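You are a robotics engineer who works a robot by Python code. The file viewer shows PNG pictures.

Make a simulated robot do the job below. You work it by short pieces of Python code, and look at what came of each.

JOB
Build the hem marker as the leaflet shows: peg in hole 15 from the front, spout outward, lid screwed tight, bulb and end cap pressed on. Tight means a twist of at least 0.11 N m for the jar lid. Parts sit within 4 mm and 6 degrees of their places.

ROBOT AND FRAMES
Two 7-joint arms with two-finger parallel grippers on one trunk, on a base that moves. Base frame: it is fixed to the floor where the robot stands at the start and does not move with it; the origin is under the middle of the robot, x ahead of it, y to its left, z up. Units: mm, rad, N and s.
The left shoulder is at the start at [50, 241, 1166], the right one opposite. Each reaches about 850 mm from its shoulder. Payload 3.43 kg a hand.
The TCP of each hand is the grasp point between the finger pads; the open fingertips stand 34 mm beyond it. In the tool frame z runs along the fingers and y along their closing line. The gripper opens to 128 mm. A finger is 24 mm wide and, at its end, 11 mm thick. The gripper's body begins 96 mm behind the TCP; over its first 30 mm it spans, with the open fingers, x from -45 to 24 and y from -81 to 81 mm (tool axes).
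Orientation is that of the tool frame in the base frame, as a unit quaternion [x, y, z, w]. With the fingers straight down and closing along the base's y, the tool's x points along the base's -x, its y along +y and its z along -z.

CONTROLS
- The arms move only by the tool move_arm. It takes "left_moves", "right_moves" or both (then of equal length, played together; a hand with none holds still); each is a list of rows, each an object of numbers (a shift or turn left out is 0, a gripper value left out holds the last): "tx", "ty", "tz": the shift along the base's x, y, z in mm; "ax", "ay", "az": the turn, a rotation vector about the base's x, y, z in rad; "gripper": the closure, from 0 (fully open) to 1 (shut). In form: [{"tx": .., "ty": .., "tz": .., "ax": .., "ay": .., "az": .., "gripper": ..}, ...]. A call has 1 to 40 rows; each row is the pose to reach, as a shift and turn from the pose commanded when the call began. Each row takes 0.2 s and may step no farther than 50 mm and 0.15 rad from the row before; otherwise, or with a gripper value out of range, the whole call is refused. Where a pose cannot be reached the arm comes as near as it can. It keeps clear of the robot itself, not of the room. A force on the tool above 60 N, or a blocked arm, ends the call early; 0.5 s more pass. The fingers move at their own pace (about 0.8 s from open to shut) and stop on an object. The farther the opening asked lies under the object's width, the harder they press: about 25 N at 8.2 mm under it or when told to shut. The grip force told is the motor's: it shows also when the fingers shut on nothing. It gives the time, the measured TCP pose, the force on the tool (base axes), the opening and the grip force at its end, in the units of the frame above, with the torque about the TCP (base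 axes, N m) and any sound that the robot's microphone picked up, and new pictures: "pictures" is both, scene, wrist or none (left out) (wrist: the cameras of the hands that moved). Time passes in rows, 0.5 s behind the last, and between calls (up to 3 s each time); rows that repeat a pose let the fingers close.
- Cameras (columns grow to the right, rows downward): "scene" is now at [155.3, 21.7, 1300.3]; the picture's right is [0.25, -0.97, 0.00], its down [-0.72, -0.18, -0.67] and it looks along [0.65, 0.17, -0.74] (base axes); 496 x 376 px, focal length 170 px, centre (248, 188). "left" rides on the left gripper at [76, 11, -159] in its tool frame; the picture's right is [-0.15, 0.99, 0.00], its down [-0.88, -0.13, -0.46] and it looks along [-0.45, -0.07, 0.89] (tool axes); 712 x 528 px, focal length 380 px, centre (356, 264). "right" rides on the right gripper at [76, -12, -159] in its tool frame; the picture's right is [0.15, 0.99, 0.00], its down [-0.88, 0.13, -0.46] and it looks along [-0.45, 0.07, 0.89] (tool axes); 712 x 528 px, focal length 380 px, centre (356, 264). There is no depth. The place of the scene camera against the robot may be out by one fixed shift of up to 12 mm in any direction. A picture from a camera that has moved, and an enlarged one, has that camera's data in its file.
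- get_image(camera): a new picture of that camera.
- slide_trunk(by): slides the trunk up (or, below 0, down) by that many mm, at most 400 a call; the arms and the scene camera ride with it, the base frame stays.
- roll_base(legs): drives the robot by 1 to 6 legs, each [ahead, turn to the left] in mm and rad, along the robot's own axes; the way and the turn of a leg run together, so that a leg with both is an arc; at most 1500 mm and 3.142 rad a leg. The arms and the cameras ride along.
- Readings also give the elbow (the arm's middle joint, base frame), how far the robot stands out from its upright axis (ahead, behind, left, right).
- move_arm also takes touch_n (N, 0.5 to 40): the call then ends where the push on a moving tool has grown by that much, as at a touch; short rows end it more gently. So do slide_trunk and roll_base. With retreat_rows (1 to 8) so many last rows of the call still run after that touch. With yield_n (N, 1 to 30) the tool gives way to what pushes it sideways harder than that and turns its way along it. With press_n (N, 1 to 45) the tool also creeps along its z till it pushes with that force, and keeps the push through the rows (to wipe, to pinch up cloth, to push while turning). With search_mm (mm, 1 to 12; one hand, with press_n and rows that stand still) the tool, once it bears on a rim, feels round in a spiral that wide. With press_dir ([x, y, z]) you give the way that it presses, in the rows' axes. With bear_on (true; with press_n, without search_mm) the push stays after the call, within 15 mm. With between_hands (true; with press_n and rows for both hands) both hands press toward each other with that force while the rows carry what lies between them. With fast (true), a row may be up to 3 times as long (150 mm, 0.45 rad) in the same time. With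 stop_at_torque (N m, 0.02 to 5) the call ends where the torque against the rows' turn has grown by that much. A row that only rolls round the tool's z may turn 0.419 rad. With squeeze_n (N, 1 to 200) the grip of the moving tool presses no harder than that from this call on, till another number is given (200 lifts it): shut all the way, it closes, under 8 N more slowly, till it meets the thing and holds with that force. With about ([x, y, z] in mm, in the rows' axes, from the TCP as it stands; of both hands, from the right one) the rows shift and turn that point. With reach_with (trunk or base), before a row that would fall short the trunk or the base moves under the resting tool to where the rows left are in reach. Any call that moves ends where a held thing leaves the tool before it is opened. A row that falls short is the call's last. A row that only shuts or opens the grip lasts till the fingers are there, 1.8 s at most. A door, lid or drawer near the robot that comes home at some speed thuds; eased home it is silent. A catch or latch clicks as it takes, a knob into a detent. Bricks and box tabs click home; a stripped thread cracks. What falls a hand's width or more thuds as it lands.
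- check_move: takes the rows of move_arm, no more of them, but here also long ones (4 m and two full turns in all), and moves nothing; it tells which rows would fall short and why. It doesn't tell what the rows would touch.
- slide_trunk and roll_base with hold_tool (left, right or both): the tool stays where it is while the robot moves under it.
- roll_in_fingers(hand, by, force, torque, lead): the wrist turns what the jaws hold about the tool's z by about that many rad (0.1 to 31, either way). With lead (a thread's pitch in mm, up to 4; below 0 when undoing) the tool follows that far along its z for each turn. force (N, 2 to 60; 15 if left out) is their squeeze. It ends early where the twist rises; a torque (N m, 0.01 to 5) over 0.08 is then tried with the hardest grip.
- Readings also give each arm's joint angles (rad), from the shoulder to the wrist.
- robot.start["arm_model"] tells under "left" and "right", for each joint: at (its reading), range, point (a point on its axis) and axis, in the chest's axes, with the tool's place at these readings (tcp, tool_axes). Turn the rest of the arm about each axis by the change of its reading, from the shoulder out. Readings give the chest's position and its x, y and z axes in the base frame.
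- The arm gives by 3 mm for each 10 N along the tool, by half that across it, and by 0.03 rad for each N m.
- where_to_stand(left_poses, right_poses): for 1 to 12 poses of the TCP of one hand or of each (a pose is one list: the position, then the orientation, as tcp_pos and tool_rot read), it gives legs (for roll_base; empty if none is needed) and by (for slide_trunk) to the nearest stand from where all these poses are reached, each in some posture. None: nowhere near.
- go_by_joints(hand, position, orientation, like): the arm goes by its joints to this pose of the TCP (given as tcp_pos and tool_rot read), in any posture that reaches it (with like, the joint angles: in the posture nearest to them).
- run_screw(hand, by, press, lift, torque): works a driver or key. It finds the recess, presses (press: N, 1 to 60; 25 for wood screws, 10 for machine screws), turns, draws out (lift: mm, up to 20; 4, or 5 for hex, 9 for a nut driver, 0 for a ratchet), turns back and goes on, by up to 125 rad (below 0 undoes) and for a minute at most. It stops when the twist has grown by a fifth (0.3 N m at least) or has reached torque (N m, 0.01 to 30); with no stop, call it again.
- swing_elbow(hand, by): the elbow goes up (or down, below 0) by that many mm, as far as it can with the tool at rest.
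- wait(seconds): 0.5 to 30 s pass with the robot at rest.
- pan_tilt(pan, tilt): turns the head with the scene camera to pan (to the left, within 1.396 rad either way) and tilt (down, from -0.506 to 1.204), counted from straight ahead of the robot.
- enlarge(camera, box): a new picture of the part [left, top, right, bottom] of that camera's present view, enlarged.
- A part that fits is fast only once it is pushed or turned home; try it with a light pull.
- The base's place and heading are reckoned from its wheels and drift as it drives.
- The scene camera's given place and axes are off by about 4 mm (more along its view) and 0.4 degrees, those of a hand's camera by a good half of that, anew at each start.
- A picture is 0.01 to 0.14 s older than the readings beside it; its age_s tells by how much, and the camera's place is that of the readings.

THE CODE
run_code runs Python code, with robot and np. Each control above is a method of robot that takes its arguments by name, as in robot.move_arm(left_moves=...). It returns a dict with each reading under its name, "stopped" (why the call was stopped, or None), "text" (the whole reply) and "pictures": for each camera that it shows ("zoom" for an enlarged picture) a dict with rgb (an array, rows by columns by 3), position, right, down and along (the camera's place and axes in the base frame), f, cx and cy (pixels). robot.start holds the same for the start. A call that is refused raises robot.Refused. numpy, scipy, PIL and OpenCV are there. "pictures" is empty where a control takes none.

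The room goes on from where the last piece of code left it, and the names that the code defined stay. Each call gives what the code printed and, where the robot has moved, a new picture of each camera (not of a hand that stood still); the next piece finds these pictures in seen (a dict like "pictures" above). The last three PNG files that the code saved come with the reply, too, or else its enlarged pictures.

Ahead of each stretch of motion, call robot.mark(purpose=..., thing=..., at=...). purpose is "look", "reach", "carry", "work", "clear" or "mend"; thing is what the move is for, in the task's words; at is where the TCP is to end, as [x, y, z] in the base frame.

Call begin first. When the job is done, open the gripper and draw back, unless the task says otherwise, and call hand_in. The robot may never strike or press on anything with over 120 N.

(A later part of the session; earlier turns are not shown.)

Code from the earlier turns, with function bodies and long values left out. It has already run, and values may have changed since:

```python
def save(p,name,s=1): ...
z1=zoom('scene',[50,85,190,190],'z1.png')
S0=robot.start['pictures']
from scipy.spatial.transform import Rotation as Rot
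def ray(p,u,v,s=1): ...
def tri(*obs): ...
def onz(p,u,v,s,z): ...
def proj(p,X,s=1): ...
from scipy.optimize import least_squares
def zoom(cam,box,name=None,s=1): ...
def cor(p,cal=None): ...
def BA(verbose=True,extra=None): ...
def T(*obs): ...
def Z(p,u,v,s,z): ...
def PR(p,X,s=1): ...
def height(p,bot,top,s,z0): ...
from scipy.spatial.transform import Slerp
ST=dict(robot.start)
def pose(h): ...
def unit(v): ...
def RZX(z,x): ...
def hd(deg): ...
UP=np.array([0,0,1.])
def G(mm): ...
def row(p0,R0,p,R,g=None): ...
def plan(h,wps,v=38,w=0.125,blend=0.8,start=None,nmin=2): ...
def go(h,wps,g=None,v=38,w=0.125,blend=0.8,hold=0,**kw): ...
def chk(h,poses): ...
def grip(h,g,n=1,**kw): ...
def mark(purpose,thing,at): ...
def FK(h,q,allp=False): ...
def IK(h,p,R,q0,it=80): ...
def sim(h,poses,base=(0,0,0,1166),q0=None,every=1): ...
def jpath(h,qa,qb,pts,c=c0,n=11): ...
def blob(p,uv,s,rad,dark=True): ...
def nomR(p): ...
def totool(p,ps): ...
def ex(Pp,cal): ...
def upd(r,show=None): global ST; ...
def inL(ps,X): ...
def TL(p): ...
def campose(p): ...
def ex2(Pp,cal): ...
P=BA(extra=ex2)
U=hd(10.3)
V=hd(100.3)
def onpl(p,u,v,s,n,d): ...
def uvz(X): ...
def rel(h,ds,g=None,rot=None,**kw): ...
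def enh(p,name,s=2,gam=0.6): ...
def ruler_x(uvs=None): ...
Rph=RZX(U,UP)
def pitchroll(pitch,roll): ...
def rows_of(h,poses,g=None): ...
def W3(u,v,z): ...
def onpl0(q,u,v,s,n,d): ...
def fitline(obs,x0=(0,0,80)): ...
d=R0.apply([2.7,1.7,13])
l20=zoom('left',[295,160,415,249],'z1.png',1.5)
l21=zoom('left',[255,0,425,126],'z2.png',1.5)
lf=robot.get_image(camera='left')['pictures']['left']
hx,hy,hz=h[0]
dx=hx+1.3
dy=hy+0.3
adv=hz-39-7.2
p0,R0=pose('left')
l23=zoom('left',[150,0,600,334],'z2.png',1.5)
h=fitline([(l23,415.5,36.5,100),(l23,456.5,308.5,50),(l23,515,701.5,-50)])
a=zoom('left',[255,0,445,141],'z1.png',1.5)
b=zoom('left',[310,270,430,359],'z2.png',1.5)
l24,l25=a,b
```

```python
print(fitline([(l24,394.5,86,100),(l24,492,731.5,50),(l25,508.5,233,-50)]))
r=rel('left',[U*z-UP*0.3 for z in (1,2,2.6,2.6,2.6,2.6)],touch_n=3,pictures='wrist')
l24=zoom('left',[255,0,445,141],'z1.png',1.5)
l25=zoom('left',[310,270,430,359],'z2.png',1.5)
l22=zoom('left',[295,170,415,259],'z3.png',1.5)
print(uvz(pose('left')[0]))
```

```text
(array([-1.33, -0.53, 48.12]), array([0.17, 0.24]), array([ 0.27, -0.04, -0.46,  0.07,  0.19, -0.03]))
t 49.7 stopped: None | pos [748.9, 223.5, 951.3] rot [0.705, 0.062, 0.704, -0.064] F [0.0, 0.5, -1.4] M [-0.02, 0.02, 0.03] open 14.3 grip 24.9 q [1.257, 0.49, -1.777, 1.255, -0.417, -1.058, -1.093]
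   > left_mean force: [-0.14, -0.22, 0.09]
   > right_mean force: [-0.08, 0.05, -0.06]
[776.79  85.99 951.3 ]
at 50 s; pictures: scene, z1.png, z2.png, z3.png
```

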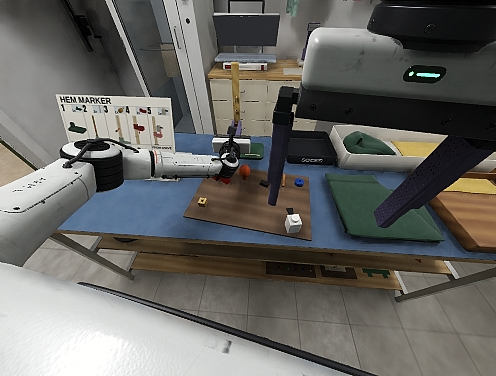

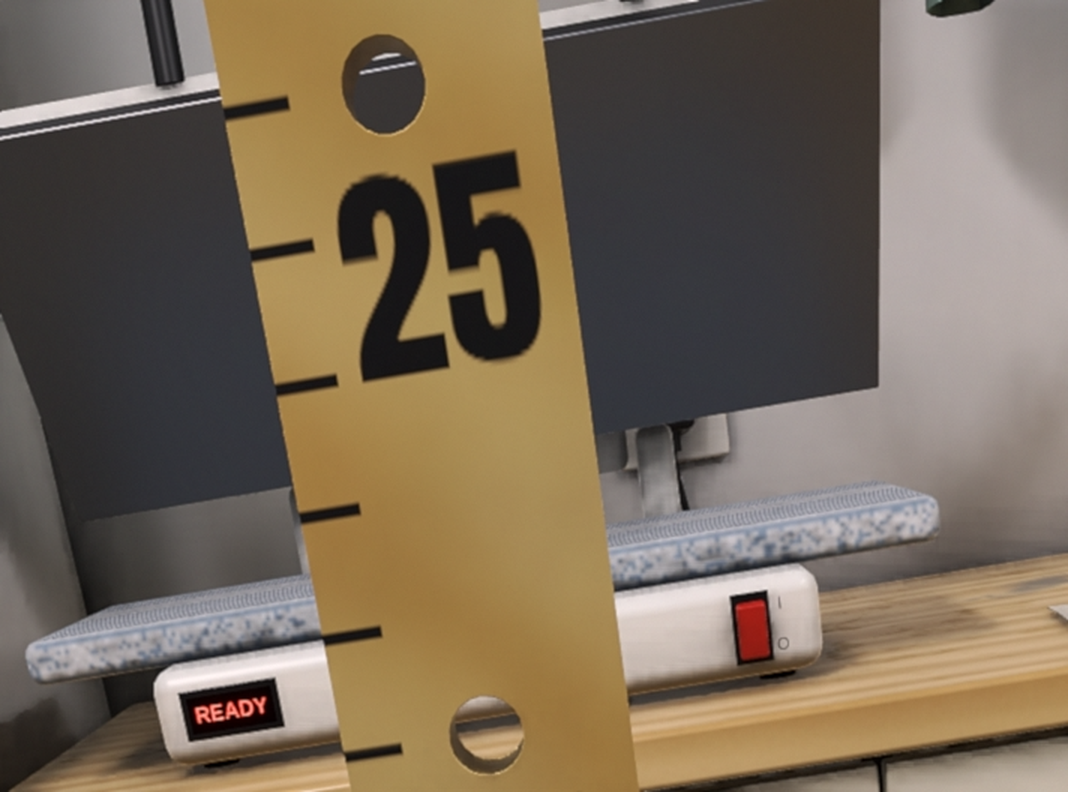

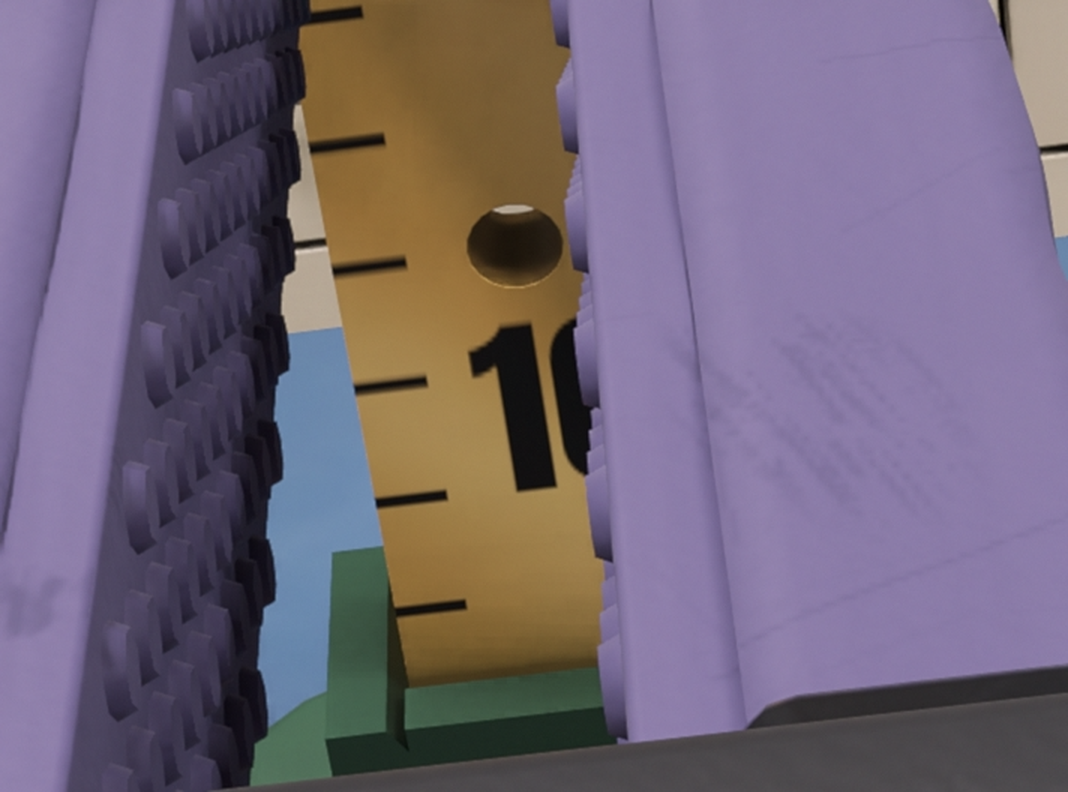

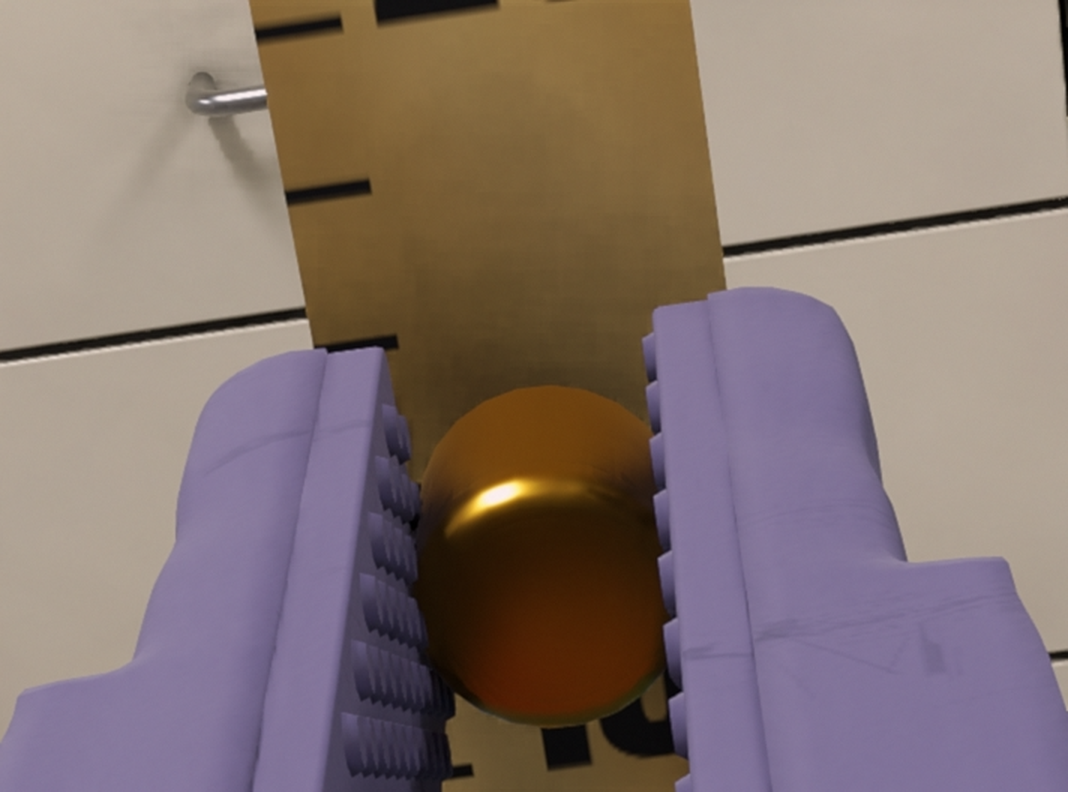

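```python
print(fitline([(l24,384,84.5,100),(l24,486.5,735.5,50),(l25,515,246.5,-50)]))
def RT(xdeg,tilt):
    # fingers down, tool +x heading xdeg; the hand leans toward +x by tilt degrees
    t=np.radians(tilt);return RZX(-UP*np.cos(t)-hd(xdeg)*np.sin(t),hd(xdeg))
def pl(p,R): return [*map(float,p),*map(float,R.as_quat())]
rtop=W3(825,87,1155)
for tilt in (8,):
    Rs=RT(280.3,tilt)
    a=rtop-V*55+UP*12-Rs.apply([0,0,34]);b=a-UP*210
    lid=W3(825,38,1050)
    L=[pl(a,Rs),pl(b,Rs),pl(lid,RT(130,0)),pl(lid+UP*40,RT(70,0)),pl([639,-56,846],RT(130,0)),pl([438,-44,880],RT(200,0))]
    print(robot.where_to_stand(left_poses=L)['text'])
    print(robot.where_to_stand(left_poses=[pl(a+U*50,Rs)]+L)['text'])
    print(robot.where_to_stand(left_poses=[pl(a+U*100,Rs)]+L)['text'])
    print(robot.where_to_stand(left_poses=[pl(a+U*140,Rs)])['text'])
    print(robot.where_to_stand(left_poses=[pl(W3(830,240,950),RT(180,0))],right_poses=[pl(W3(830,-240,950),RT(180,0))])['text'])
    print(robot.where_to_stand(left_poses=[pl(W3(930,240,950),RT(180,0))],right_poses=[pl(W3(930,-240,950),RT(180,0))])['text'])
```

```text
(array([-1.35, -0.52, 46.21]), array([-0.26,  0.17]), array([-0.05,  0.01,  0.08, -0.01, -0.03,  0.01]))
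legs: [[150.0, 0.0], [0.0, -0.524]]
by: 0.0
legs: None
by: None
legs: None
by: None
legs: [[0.0, 0.412], [1309.8, 0.0], [0.0, 1.159]]
by: 0.0
legs: None
by: None
legs: None
by: None
at 50 s; pictures: scene
```

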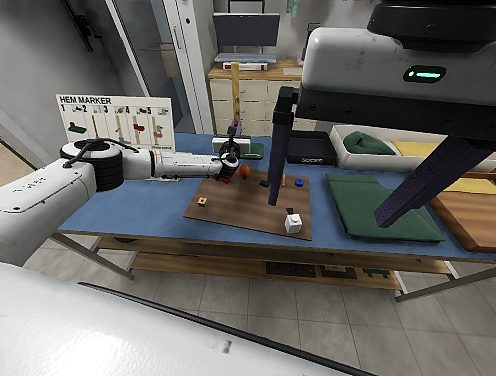

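```python
p0,R0=pose('left')
mark('clear','peg',p0-U*50+UP*25)
r=rel('left',[U*0,U*0,U*0,-U*8,-U*28+UP*8,-U*50+UP*25],g=G(40),pictures='wrist')
l26=zoom('left',[290,160,430,264],'z1.png',1.5)
A=Z(S0['left'],450,176,1,804.4);B=Z(S0['left'],480,319,1,804.4);print(A,B,uvz(A),uvz(B))
z1['cam']='scene';n=unit(np.cross(B-A,UP));print('top',onpl(z1,428,65,1,n,n@A))
cup=np.array([603.0,269.4,808.4]);Rs0=RT(63,8)
gs=cup+hd(63)*3+UP*5-Rs0.apply([0,0,34]);print(gs,'cam',gs+Rs0.apply([100,11,-170]),'wrist',gs+Rs0.apply([0,0,-236]))
pA=plan('left',[((pose('left')[0]+gs)/2+UP*60,Slerp([0,1],Rot.concatenate([Rph,Rs0]))(0.55)),(gs+UP*55,Rs0)])
chk('left',pA+[(gs,Rs0),(gs+UP*100,Rs0)]);q=sim('left',pA+[(gs,Rs0)],every=4)
```

```text
t 52.2 stopped: None | pos [702.1, 213.8, 978.9] rot [0.705, 0.062, 0.703, -0.064] F [0.1, 0.2, 0.3] M [0.02, -0.01, 0.0] open 40.5 grip 0.1 q [1.279, 0.599, -1.759, 1.545, -0.379, -1.215, -1.199]
[536.73 410.55 804.4 ] [724.63 442.67 804.4 ] [601.49 307.96 804.4 ] [792.1  305.97 804.4 ]
top [ 671.6   433.6  1050.26]
[606.51 276.29 847.07] cam [ 672.01  380.61 1001.5 ] wrist [ 621.42  305.55 1080.77]
every row is in reach
0 [ 1.23  0.61 -1.64  1.58 -0.33 -1.21 -1.29] 0.0 0.0 elbow [ 299.11  403.02 1075.16]
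4 [ 1.23  0.61 -1.37  1.65  0.21 -1.37 -1.51] 0.0 0.0 elbow [ 300.62  404.03 1081.33]
8 [ 1.41  0.61 -1.37  1.5   0.79 -1.47 -1.52] 0.0 0.0 elbow [ 312.86  402.3  1127.95]
12 [ 1.52  0.59 -1.5   1.2   1.33 -1.47 -1.58] 0.0 0.0 elbow [ 318.16  397.63 1155.21]
16 [ 1.51  0.51 -1.55  0.82  1.68 -1.55 -1.74] 0.0 0.0 elbow [ 329.36  376.04 1149.44]
17 [ 1.41  0.49 -1.55  0.76  1.65 -1.46 -1.78] 0.0 0.0 elbow [ 330.13  368.05 1122.  ]
at 52 s; pictures: scene, left, z1.png
```

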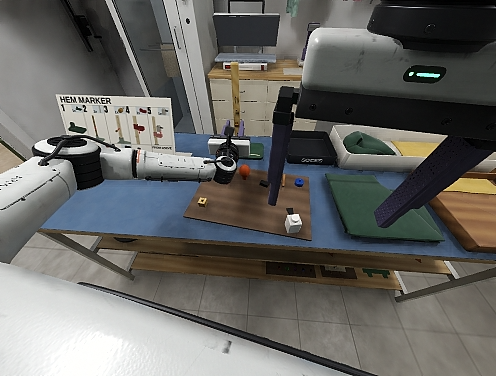

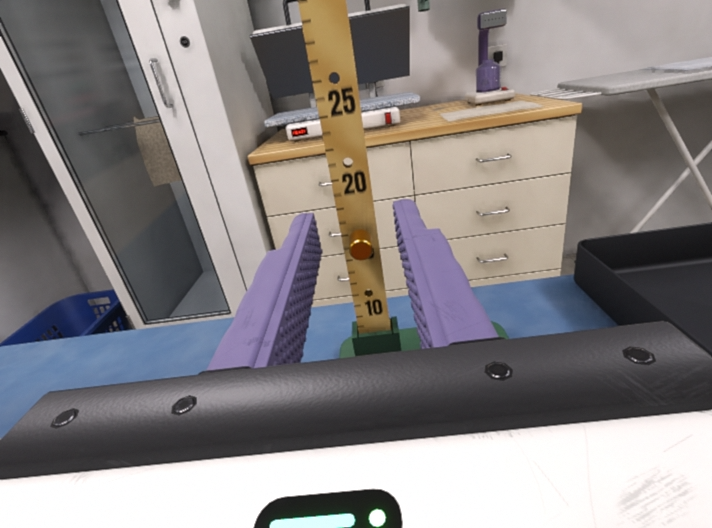

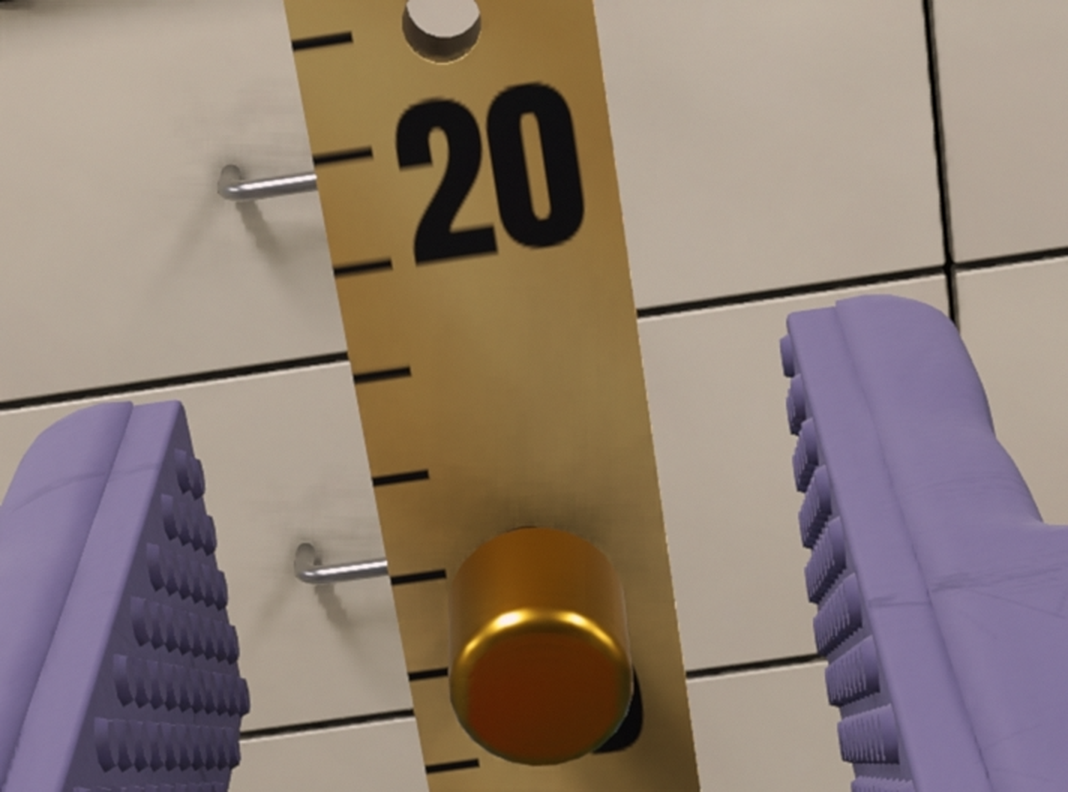

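```python
mark('reach','slider',gs)
pA=plan('left',[((pose('left')[0]+gs)/2+UP*60,Slerp([0,1],Rot.concatenate([Rph,Rs0]))(0.55)),(gs+UP*50,Rs0)])
n=len(pA);f=(1-np.cos(np.pi*np.arange(1,n+1)/n))/2
rr=[dict(tx=20*float(x),ty=-150*float(x),tz=-50*float(x)) for x in f]
c=robot.check_move(left_moves=rows_of('left',pA,G(68)),right_moves=rr);print(c['text'])
if 'every row' in c['text']:
    r=upd(robot.move_arm(left_moves=rows_of('left',pA,G(68)),right_moves=rr),'left')
    l27=zoom('left',[240,130,480,308],'z1.png',1.5)
    s27=zoom('scene',[215,105,265,143],'z2.png',2)
```

```text
every row is in reach
t 56.1 stopped: None | pos [606.5, 276.7, 893.6] rot [0.851, 0.52, -0.059, 0.038] F [-0.2, -0.2, 0.9] M [0.02, -0.02, -0.02] open 68.6 grip 0.0 q [1.353, 0.494, -1.187, 0.827, 1.377, -1.663, -1.751]
at 56 s; pictures: scene, right, left, z1.png, z2.png
```

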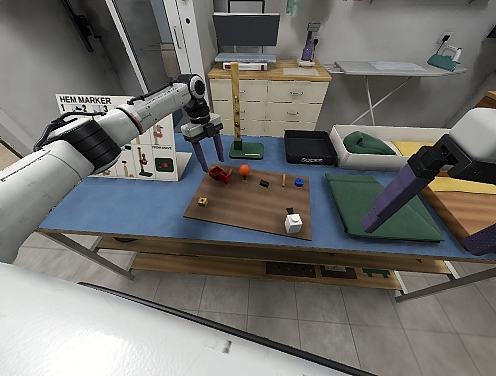

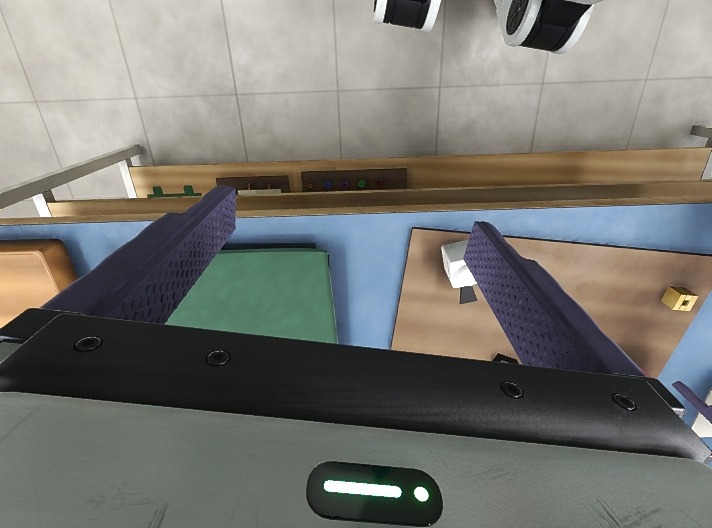

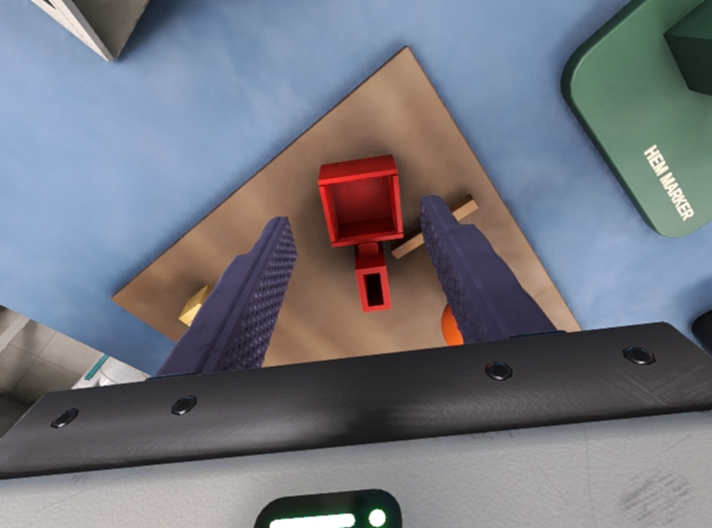

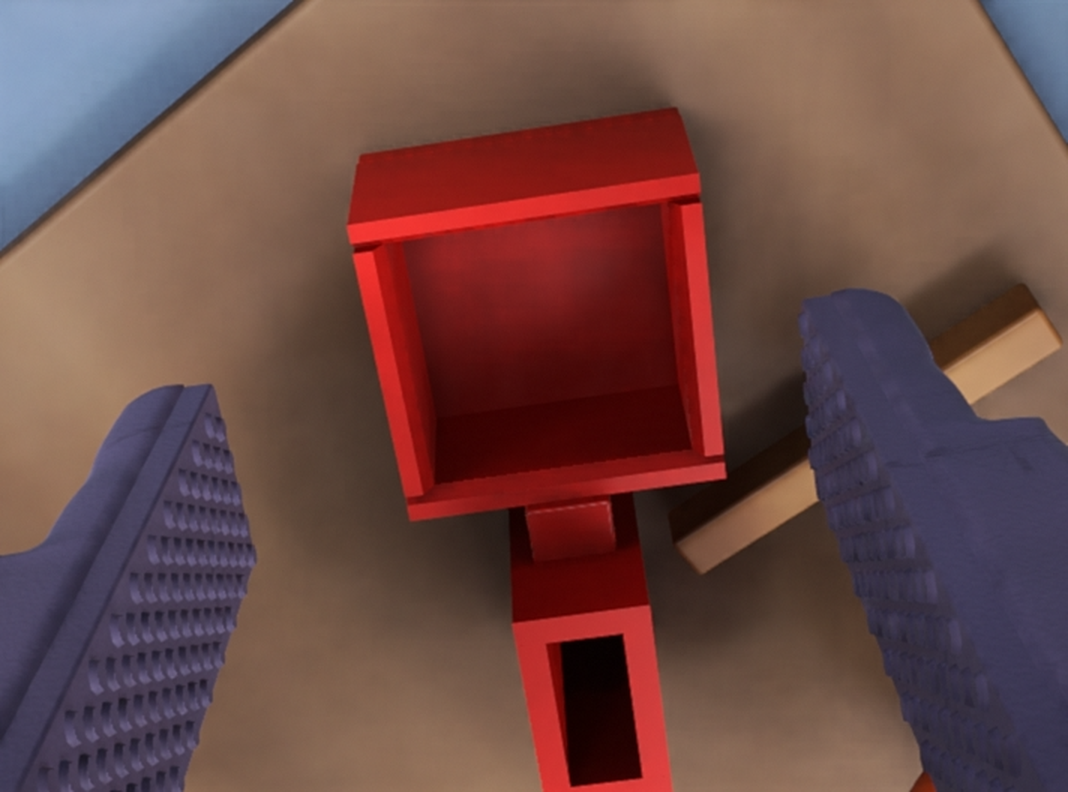

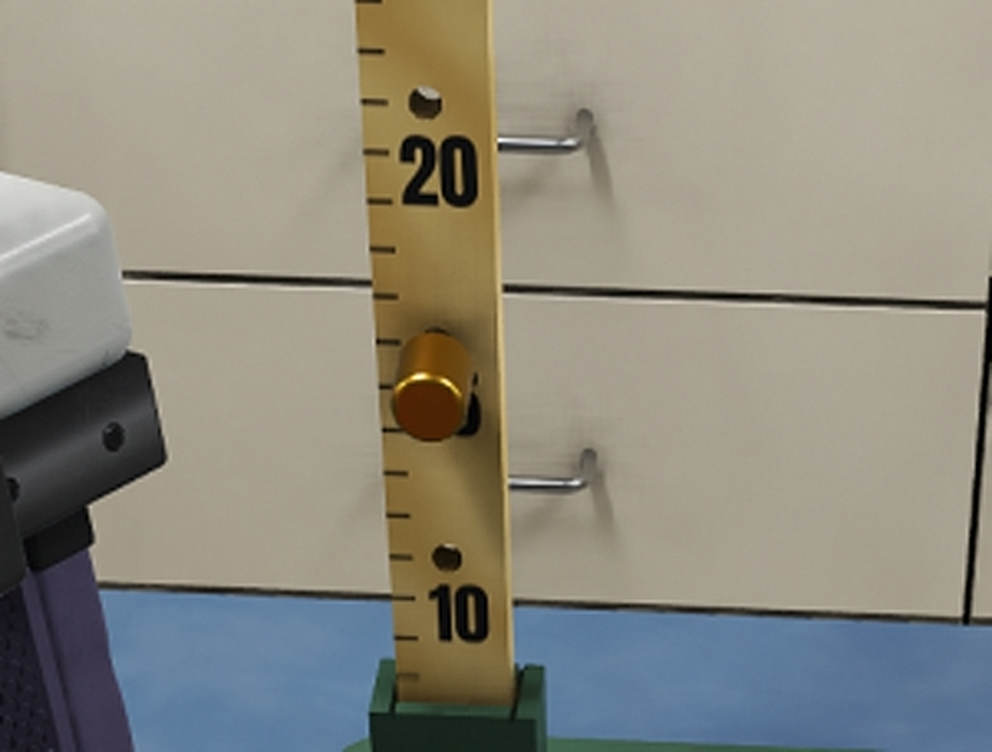

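```python
def pnp(obs,R0,t0,upw=None,s=1.5):
    def f(x):
        R=Rot.from_rotvec(x[3:])*R0
        r=[(PR(TL(p),x[:3]+R.apply(m),s)-uv)/s/p['f']*1000 for p,uv,m in obs]
        if upw is not None: r.append((R.apply(UP)-upw[0])/upw[1])
        return np.concatenate(r)
    sol=least_squares(f,[*t0,0,0,0]);return sol.x[:3],Rot.from_rotvec(sol.x[3:])*R0,sol.fun
p0,R0=pose('left')
Rsl=Rot.from_euler('z',63,degrees=True)
obs=[(l27,(347,226),(71.2,22.4,26)),(l27,(698,173),(71.2,-22.4,26)),(l27,(725,478),(26.4,-22.4,26)),(l27,(412,521),(26.4,22.4,26)),(l27,(359,156),(71.2,22.4,0)),(l27,(678,107),(71.2,-22.4,0)),(l27,(513,624),(17.3,9.3,42)),(l27,(649,605),(17.3,-9.3,42)),(l27,(546,644),(13.3,5.3,42)),(l27,(623,634),(13.3,-5.3,42)),(l27,(641,777),(-13.3,-5.3,42)),(l27,(570,787),(-13.3,5.3,42))]
t,R,res=pnp(obs,R0.inv()*Rsl,[-60,0,80],(R0.inv().apply(UP),0.003));print(res)
Xw=p0+R0.apply(t);Rw=R0*R;print(Xw,Rw.as_euler('zyx',degrees=True),Xw+Rw.apply([48.8,0,0]))
print('knob',uvz(onpl(s27,429,405,2,U,815.6-22)),'holes',uvz(onpl(s27,425,103,2,U,815.6)),uvz(onpl(s27,447,558,2,U,815.6)))
```

```text
[ 0.71  0.19 -0.36  0.92 -0.42 -0.5  -0.35 -0.71  0.24 -1.04 -0.63 -0.43  0.4   0.17 -0.51  0.93  0.24 -0.2  -0.41 -0.15  0.68  0.67  0.45  0.03  0.3   0.04
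 -0.04]
[583.99 224.   806.77] [63.08  0.03 -0.04] [606.09 267.51 806.72]
knob [793.6   89.82 947.74] holes [815.6   90.72 999.58] [815.6   90.74 900.46]
at 56 s; pictures: none, as the robot has not moved
```

```python
gs=Xw+Rw.apply([51.8,0,5.5])-Rs0.apply([0,0,34]);print(gs)
mark('reach','slider',gs)
p0,R0=pose('left');d=gs-p0
r=rel('left',[d*[.7,.7,.25],d*[1,1,.6],d*[1,1,.88],d,d],pictures='wrist')
l28=zoom('left',[220,160,500,368],'z1.png',1.5)
```

```text
[609.6  274.4  845.89]
t 57.3 stopped: None | pos [608.8, 274.5, 844.6] rot [0.85, 0.523, -0.058, 0.036] F [-0.3, -0.7, -0.2] M [0.01, -0.01, -0.02] open 68.6 grip 0.1 q [1.281, 0.452, -1.19, 0.749, 1.346, -1.574, -1.789]
at 57 s; pictures: scene, left, z1.png
```

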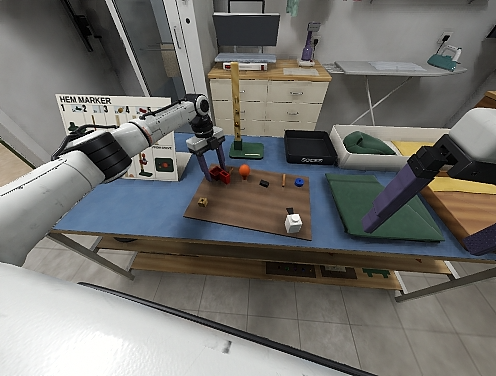

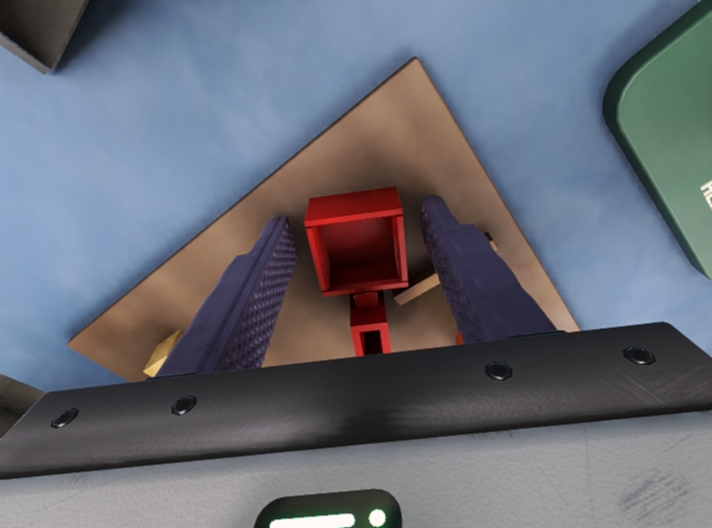

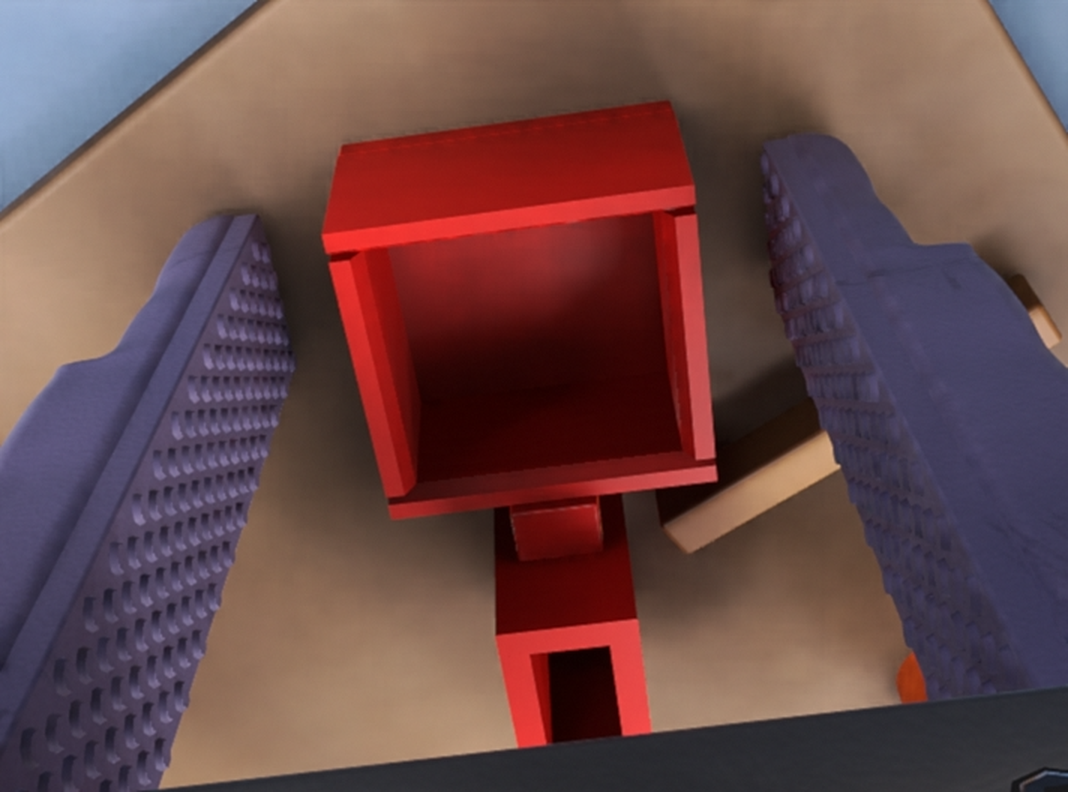

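```python
r=grip('left',1.0)
psg=pose('left');lg=zoom('left',[220,160,500,368])
Rs1=RT(280.3,8)
mark('carry','slider',W3(826,87,954)-V*51.8+UP*4-Rs1.apply([0,0,34]))
r=rel('left',[UP*z-U*z*0.15 for z in (8,35,75,115,140,150)],pictures='wrist')
l29=zoom('left',[220,160,500,368],'z1.png',1.5)
s29=zoom('scene',[215,50,255,80],'z2.png',2)
s30=zoom('scene',[228,150,313,214],'z3.png',2)
def ride(ps,b):
    Rb=Rot.from_euler('z',b[2]);return Rb.apply(ps[0])+[b[0],b[1],b[3]-1166],Rb*ps[1]
top=W3(826,87,1155+12)-V*51.8+UP*4-Rs1.apply([0,0,34])
for b in [(150,0,-.524,1166),(150,0,-.524,1225),(160,-45,-.55,1166),(160,-45,-.55,1225)]:
    print(b)
    st=ride(pose('left'),b);x0=63+np.degrees(b[2])
    W=[(st[0]+(top-st[0])*f,RT(x0+(280.3-x0)*f,8)) for f in (.33,.66,1)]+[(top-UP*212,Rs1)]
    q=sim('left',plan('left',W,start=st),base=b,every=8)
print(st[0])
```

```text
t 58.6 stopped: None | pos [609.0, 275.0, 845.2] rot [0.849, 0.523, -0.058, 0.036] F [0.2, 0.2, 0.1] M [-0.03, -0.02, 0.03] open 44.3 grip 24.5 q [1.283, 0.454, -1.189, 0.75, 1.346, -1.576, -1.787]
   > left_mean force: [0.25, -0.05, 0.11]
   > right_mean force: [-0.12, 0.16, -0.13]
t 60.3 stopped: None | pos [585.1, 270.7, 995.7] rot [0.85, 0.522, -0.058, 0.037] F [0.3, 0.2, -0.5] M [0.03, 0.0, -0.01] open 44.3 grip 24.7 q [1.489, 0.555, -1.148, 0.991, 1.44, -1.852, -1.616]
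(150, 0, -0.524, 1166)
0 [ 1.62  0.61 -1.43  1.01  1.65 -1.74 -1.55] 0.0 0.0 elbow [ 624.09  189.81 1182.9 ]
8 [ 1.88  0.83 -1.71  1.26  1.82 -1.6  -0.55] 0.0 0.0 elbow [ 607.08  262.77 1231.9 ]
16 [ 2.05  0.93 -1.79  1.37  1.76 -1.67  0.42] 0.0 0.0 elbow [ 588.55  297.66 1256.16]
24 [ 2.24  0.9  -1.94  1.28  1.77 -1.81  1.29] 0.0 0.0 elbow [ 574.48  300.54 1288.45]
32 [ 2.35  0.8  -2.11  1.    1.84 -1.97  2.04] 0.0 0.0 elbow [ 565.89  282.37 1318.68]
40 [ 1.96  1.07 -1.92  1.32  1.66 -1.73  2.49] 0.0 0.0 elbow [ 579.75  334.13 1222.96]
41 [ 1.91  1.08 -1.88  1.33  1.64 -1.71  2.49] 0.0 0.0 elbow [ 580.56  335.65 1214.52]
(150, 0, -0.524, 1225)
0 [ 1.62  0.61 -1.43  1.01  1.65 -1.74 -1.55] 0.0 0.0 elbow [ 624.12  189.91 1241.33]
8 [ 1.85  0.84 -1.69  1.28  1.79 -1.58 -0.54] 0.0 0.0 elbow [ 608.18  264.9  1282.9 ]
16 [ 1.98  0.96 -1.76  1.41  1.72 -1.63  0.44] 0.0 0.0 elbow [ 590.94  303.03 1299.54]
24 [ 2.14  0.96 -1.89  1.37  1.71 -1.75  1.34] 0.0 0.0 elbow [ 579.22  311.48 1324.13]
32 [ 2.26  0.91 -2.05  1.17  1.79 -1.89  2.13] 0.0 0.0 elbow [ 572.06  305.07 1348.16]
40 [ 1.78  1.1  -1.83  1.35  1.6  -1.64  2.51] 0.0 0.0 elbow [ 582.28  337.74 1253.15]
41 [ 1.72  1.1  -1.79  1.35  1.57 -1.62  2.51] 0.0 0.0 elbow [ 582.9   337.99 1244.55]
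(160, -45, -0.55, 1166)
0 [ 1.62  0.61 -1.43  1.02  1.66 -1.74 -1.55] 0.0 0.0 elbow [ 638.88  133.59 1182.86]
8 [ 1.89  0.88 -1.71  1.31  1.81 -1.61 -0.54] 0.0 0.0 elbow [ 620.03  220.63 1230.7 ]
16 [ 2.08  1.01 -1.79  1.44  1.75 -1.69  0.42] 0.0 0.0 elbow [ 596.88  266.51 1250.42]
24 [ 2.29  1.02 -1.95  1.37  1.74 -1.85  1.28] 0.0 0.0 elbow [ 579.48  279.89 1277.55]
32 [ 2.45  0.95 -2.13  1.11  1.78 -2.01  2.02] 0.0 0.0 elbow [ 568.21  272.66 1307.49]
33 [ 2.47  0.94 -2.18  1.07  1.8  -2.01  2.1 ] 2.1 0.009 elbow [ 566.06  270.39 1313.21]
34 [ 2.48  0.93 -2.22  1.04  1.82 -2.01  2.17] 3.5 0.015 elbow [ 564.97  270.03 1315.28]
35 [ 2.46  0.97 -2.19  1.08  1.79 -2.01  2.25] 2.1 0.009 elbow [ 566.74  277.65 1305.  ]
40 [ 2.    1.24 -1.89  1.41  1.6  -1.78  2.44] 0.0 0.0 elbow [ 572.27  322.43 1208.67]
41 [ 1.93  1.26 -1.86  1.42  1.58 -1.76  2.44] 0.0 0.0 elbow [ 572.38  323.82 1201.31]
(160, -45, -0.55, 1225)
0 [ 1.62  0.61 -1.43  1.02  1.65 -1.74 -1.55] 0.0 0.0 elbow [ 638.91  133.69 1241.29]
8 [ 1.86  0.89 -1.7   1.33  1.79 -1.58 -0.54] 0.0 0.0 elbow [ 621.07  222.69 1281.78]
16 [ 2.    1.04 -1.76  1.49  1.71 -1.65  0.44] 0.0 0.0 elbow [ 598.66  271.71 1294.07]
24 [ 2.19  1.09 -1.9   1.46  1.68 -1.79  1.32] 0.0 0.0 elbow [ 582.67  290.25 1312.83]
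32 [ 2.34  1.07 -2.06  1.27  1.72 -1.94  2.1 ] 0.0 0.0 elbow [ 572.58  293.29 1333.52]
40 [ 1.79  1.27 -1.8   1.44  1.55 -1.67  2.46] 0.0 0.0 elbow [ 572.59  325.84 1244.21]
41 [ 1.72  1.28 -1.76  1.44  1.53 -1.64  2.46] 0.0 0.0 elbow [ 572.93  325.98 1237.31]
[ 800.3  -120.05 1054.7 ]
at 60 s; pictures: scene, left, z1.png, z2.png, z3.png
```

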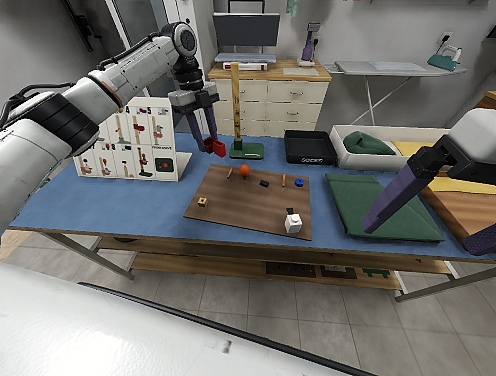

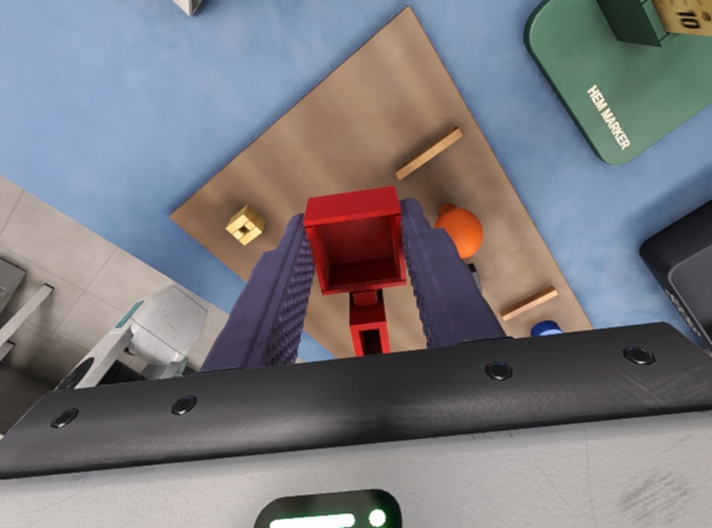

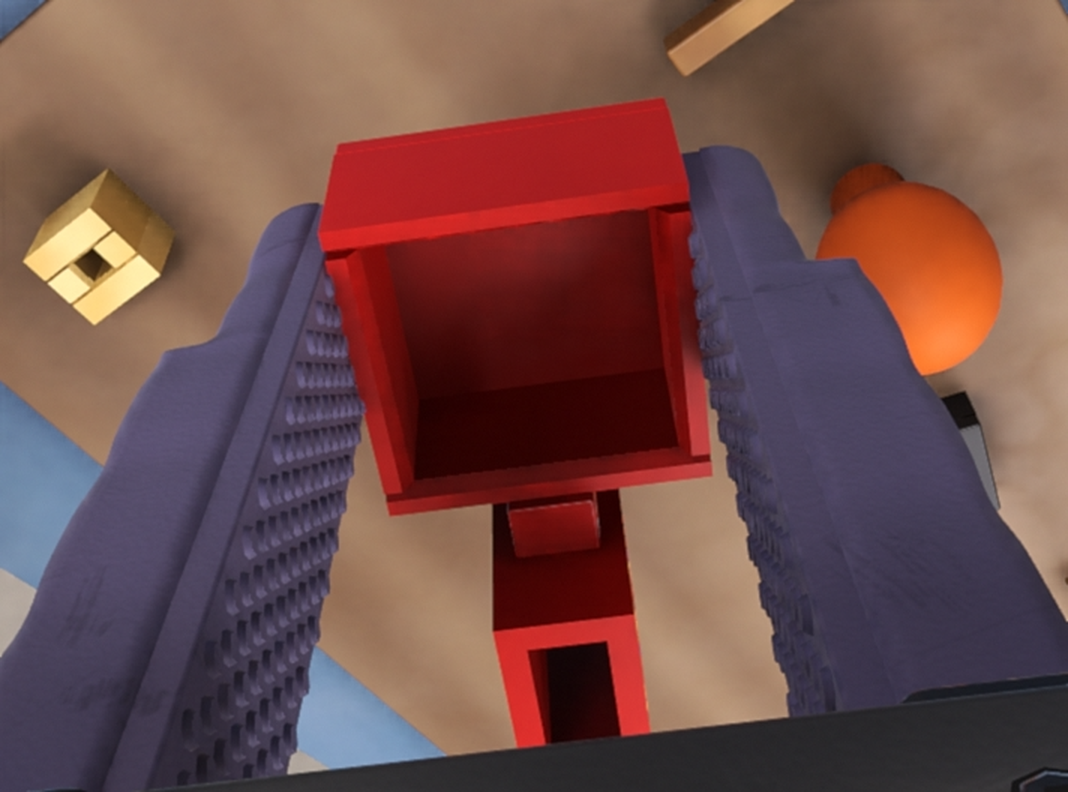

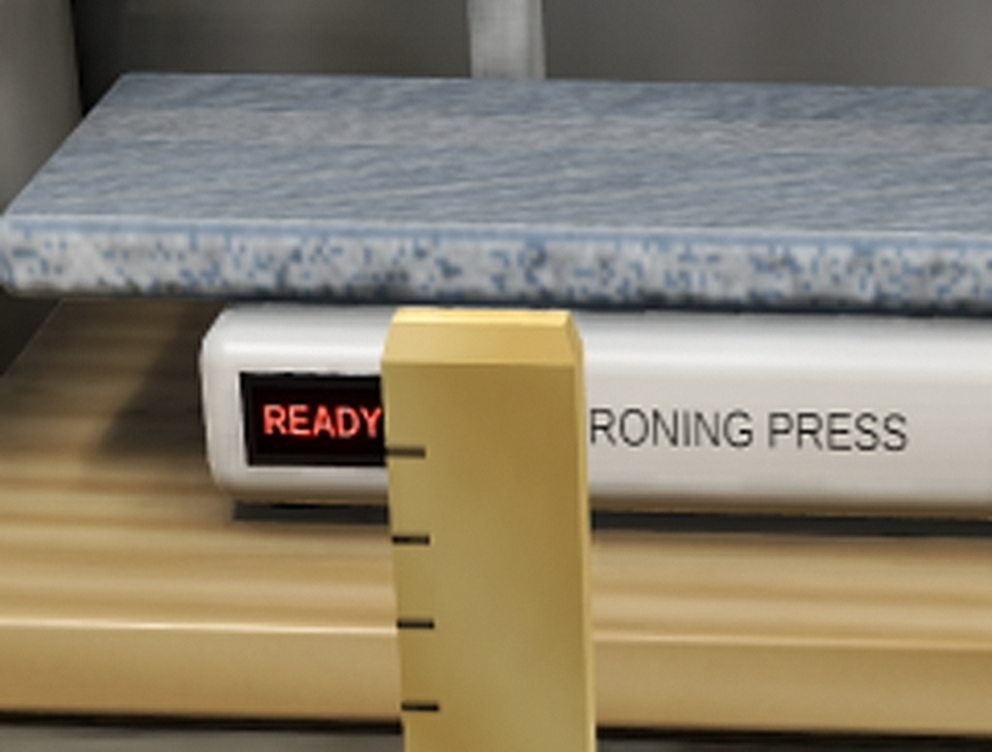

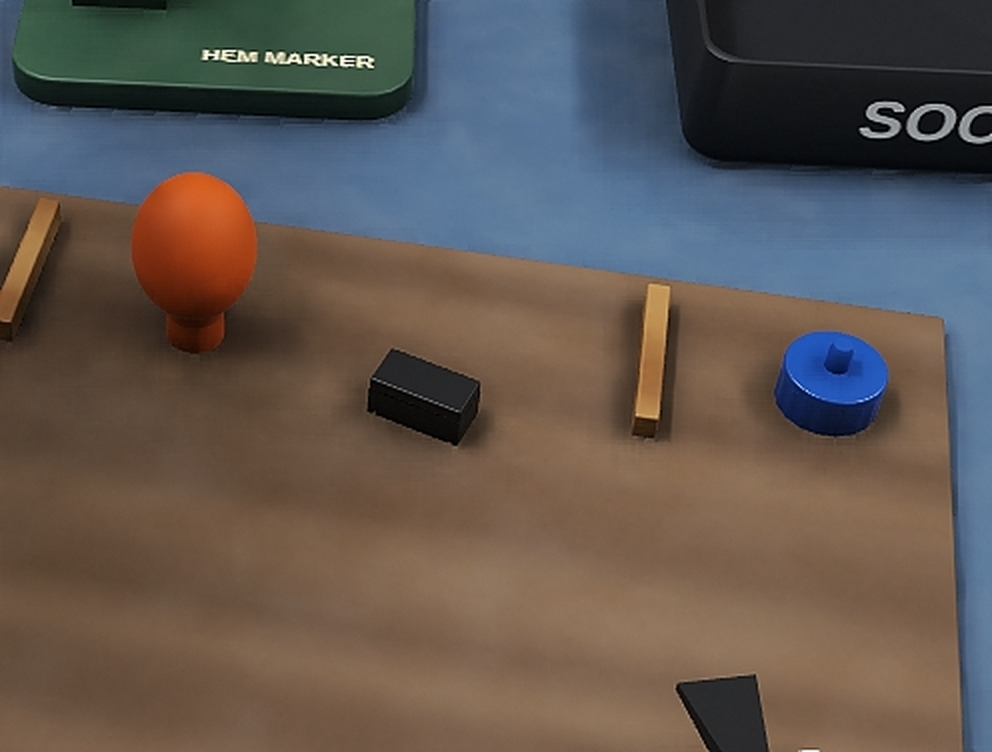

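```python
r=upd(robot.slide_trunk(by=60),'left')
r=upd(robot.roll_base(legs=[[150,0],[0,-0.524]],hold_tool='left'),'left')
print(r['text'])
```

```text
t 61.6 stopped: None | pos [585.9, 270.7, 1053.3] rot [0.849, 0.524, -0.058, 0.036] F [-0.6, -0.3, -0.8] M [0.04, -0.01, -0.01] open 44.3 grip 25.0 q [1.501, 0.56, -1.173, 0.99, 1.459, -1.843, -1.614]
t 69.8 stopped: None | pos [579.4, 276.1, 1055.2] rot [0.848, 0.526, -0.056, 0.039] F [0.5, -0.7, -0.4] M [0.01, -0.04, 0.02] open 44.3 grip 25.4 q [1.199, 2.016, -1.087, 2.194, 1.913, -1.553, -1.304]
t: 69.8
left_tcp_pos: [579.4, 276.1, 1055.2]
left_tool_rot: [0.848, 0.526, -0.056, 0.039]
left_ft_force: [0.5, -0.7, -0.4]
left_moment: [0.01, -0.04, 0.02]
left_opening: 44.3
left_grip_force: 25.4
left_joint angles: [1.199, 2.016, -1.087, 2.194, 1.913, -1.553, -1.304]
left_elbow: [354.9, 490.1, 1277.7]
right_tcp_pos: [334.4, -326.1, 1147.2]
right_tool_rot: [0.252, 0.968, 0.002, 0.0]
right_ft_force: [-0.7, -0.9, 0.9]
right_moment: [0.02, 0.01, 0.04]
right_opening: 127.8
right_grip_force: 0.0
right_joint angles: [1.878, 0.904, -1.323, 2.182, -1.121, 1.843, -1.773]
right_elbow: [133.8, -534.0, 1291.3]
trunk travel left (down, up): [-397.0, 4.0]
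robot x, y, heading: [145.6, 1.2, -0.506]
stands out: [367.0, 280.0, 589.0, 537.0]
chest position: [147.7, 1.0, 1227.3]
chest axes: [[0.8744, -0.4851, -0.0001], [0.4851, 0.8744, -0.0001], [0.0002, 0.0, 1.0]]
head pan, tilt: [0.248, 0.831]
at 70 s; pictures: scene, right, left
```

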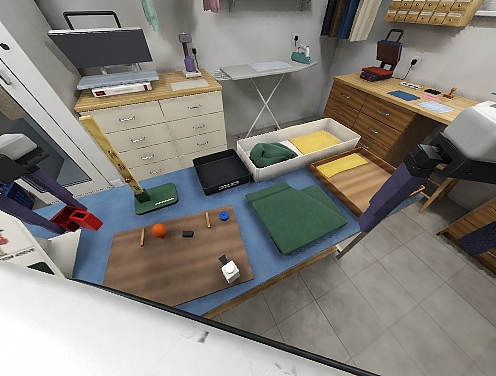

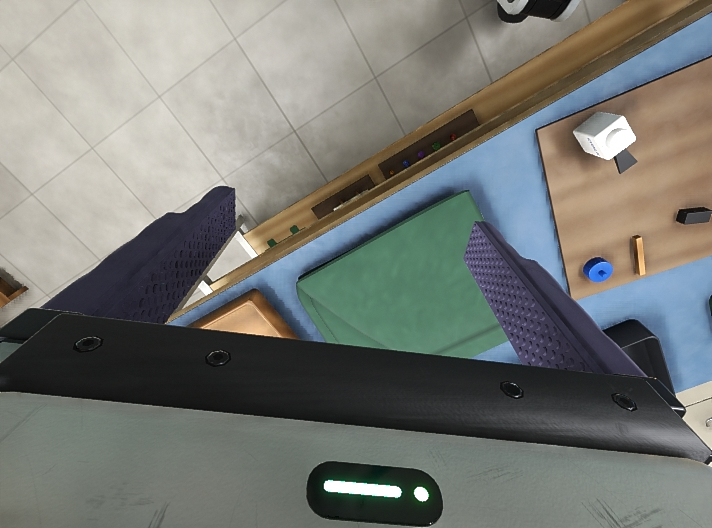

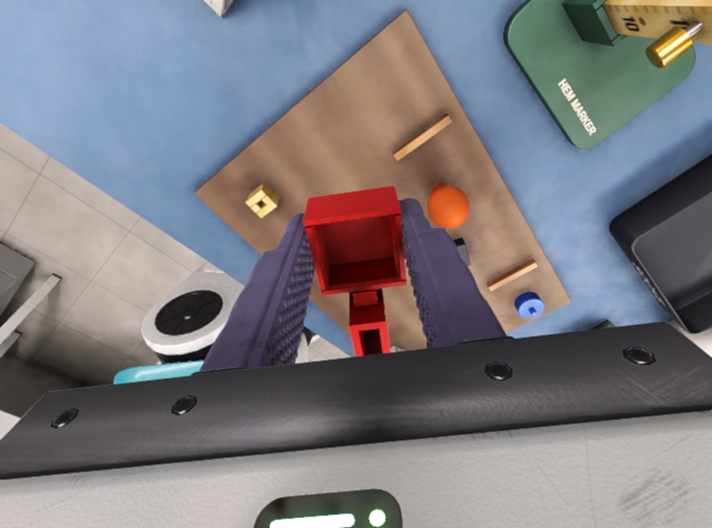

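```python
l31=zoom('left',[560,0,712,113],'z1.png',1.5)
s31=zoom('scene',[55,105,205,219],'z2.png',2)
s32=zoom('scene',[100,190,270,319],'z3.png',2)
lf=robot.get_image(camera='left')['pictures']['left'];lf['cam']='left'
print('left cam: bFL',Z(lf,405.5,10,1,807.4)-P['bFL'],'bFR',Z(lf,570.5,301.5,1,807.4)-P['bFR'])
```

```text
left cam: bFL [-1.49 -0.76  0.08] bFR [-1.7   1.94  0.32]
at 70 s; pictures: z1.png, z2.png, z3.png
```

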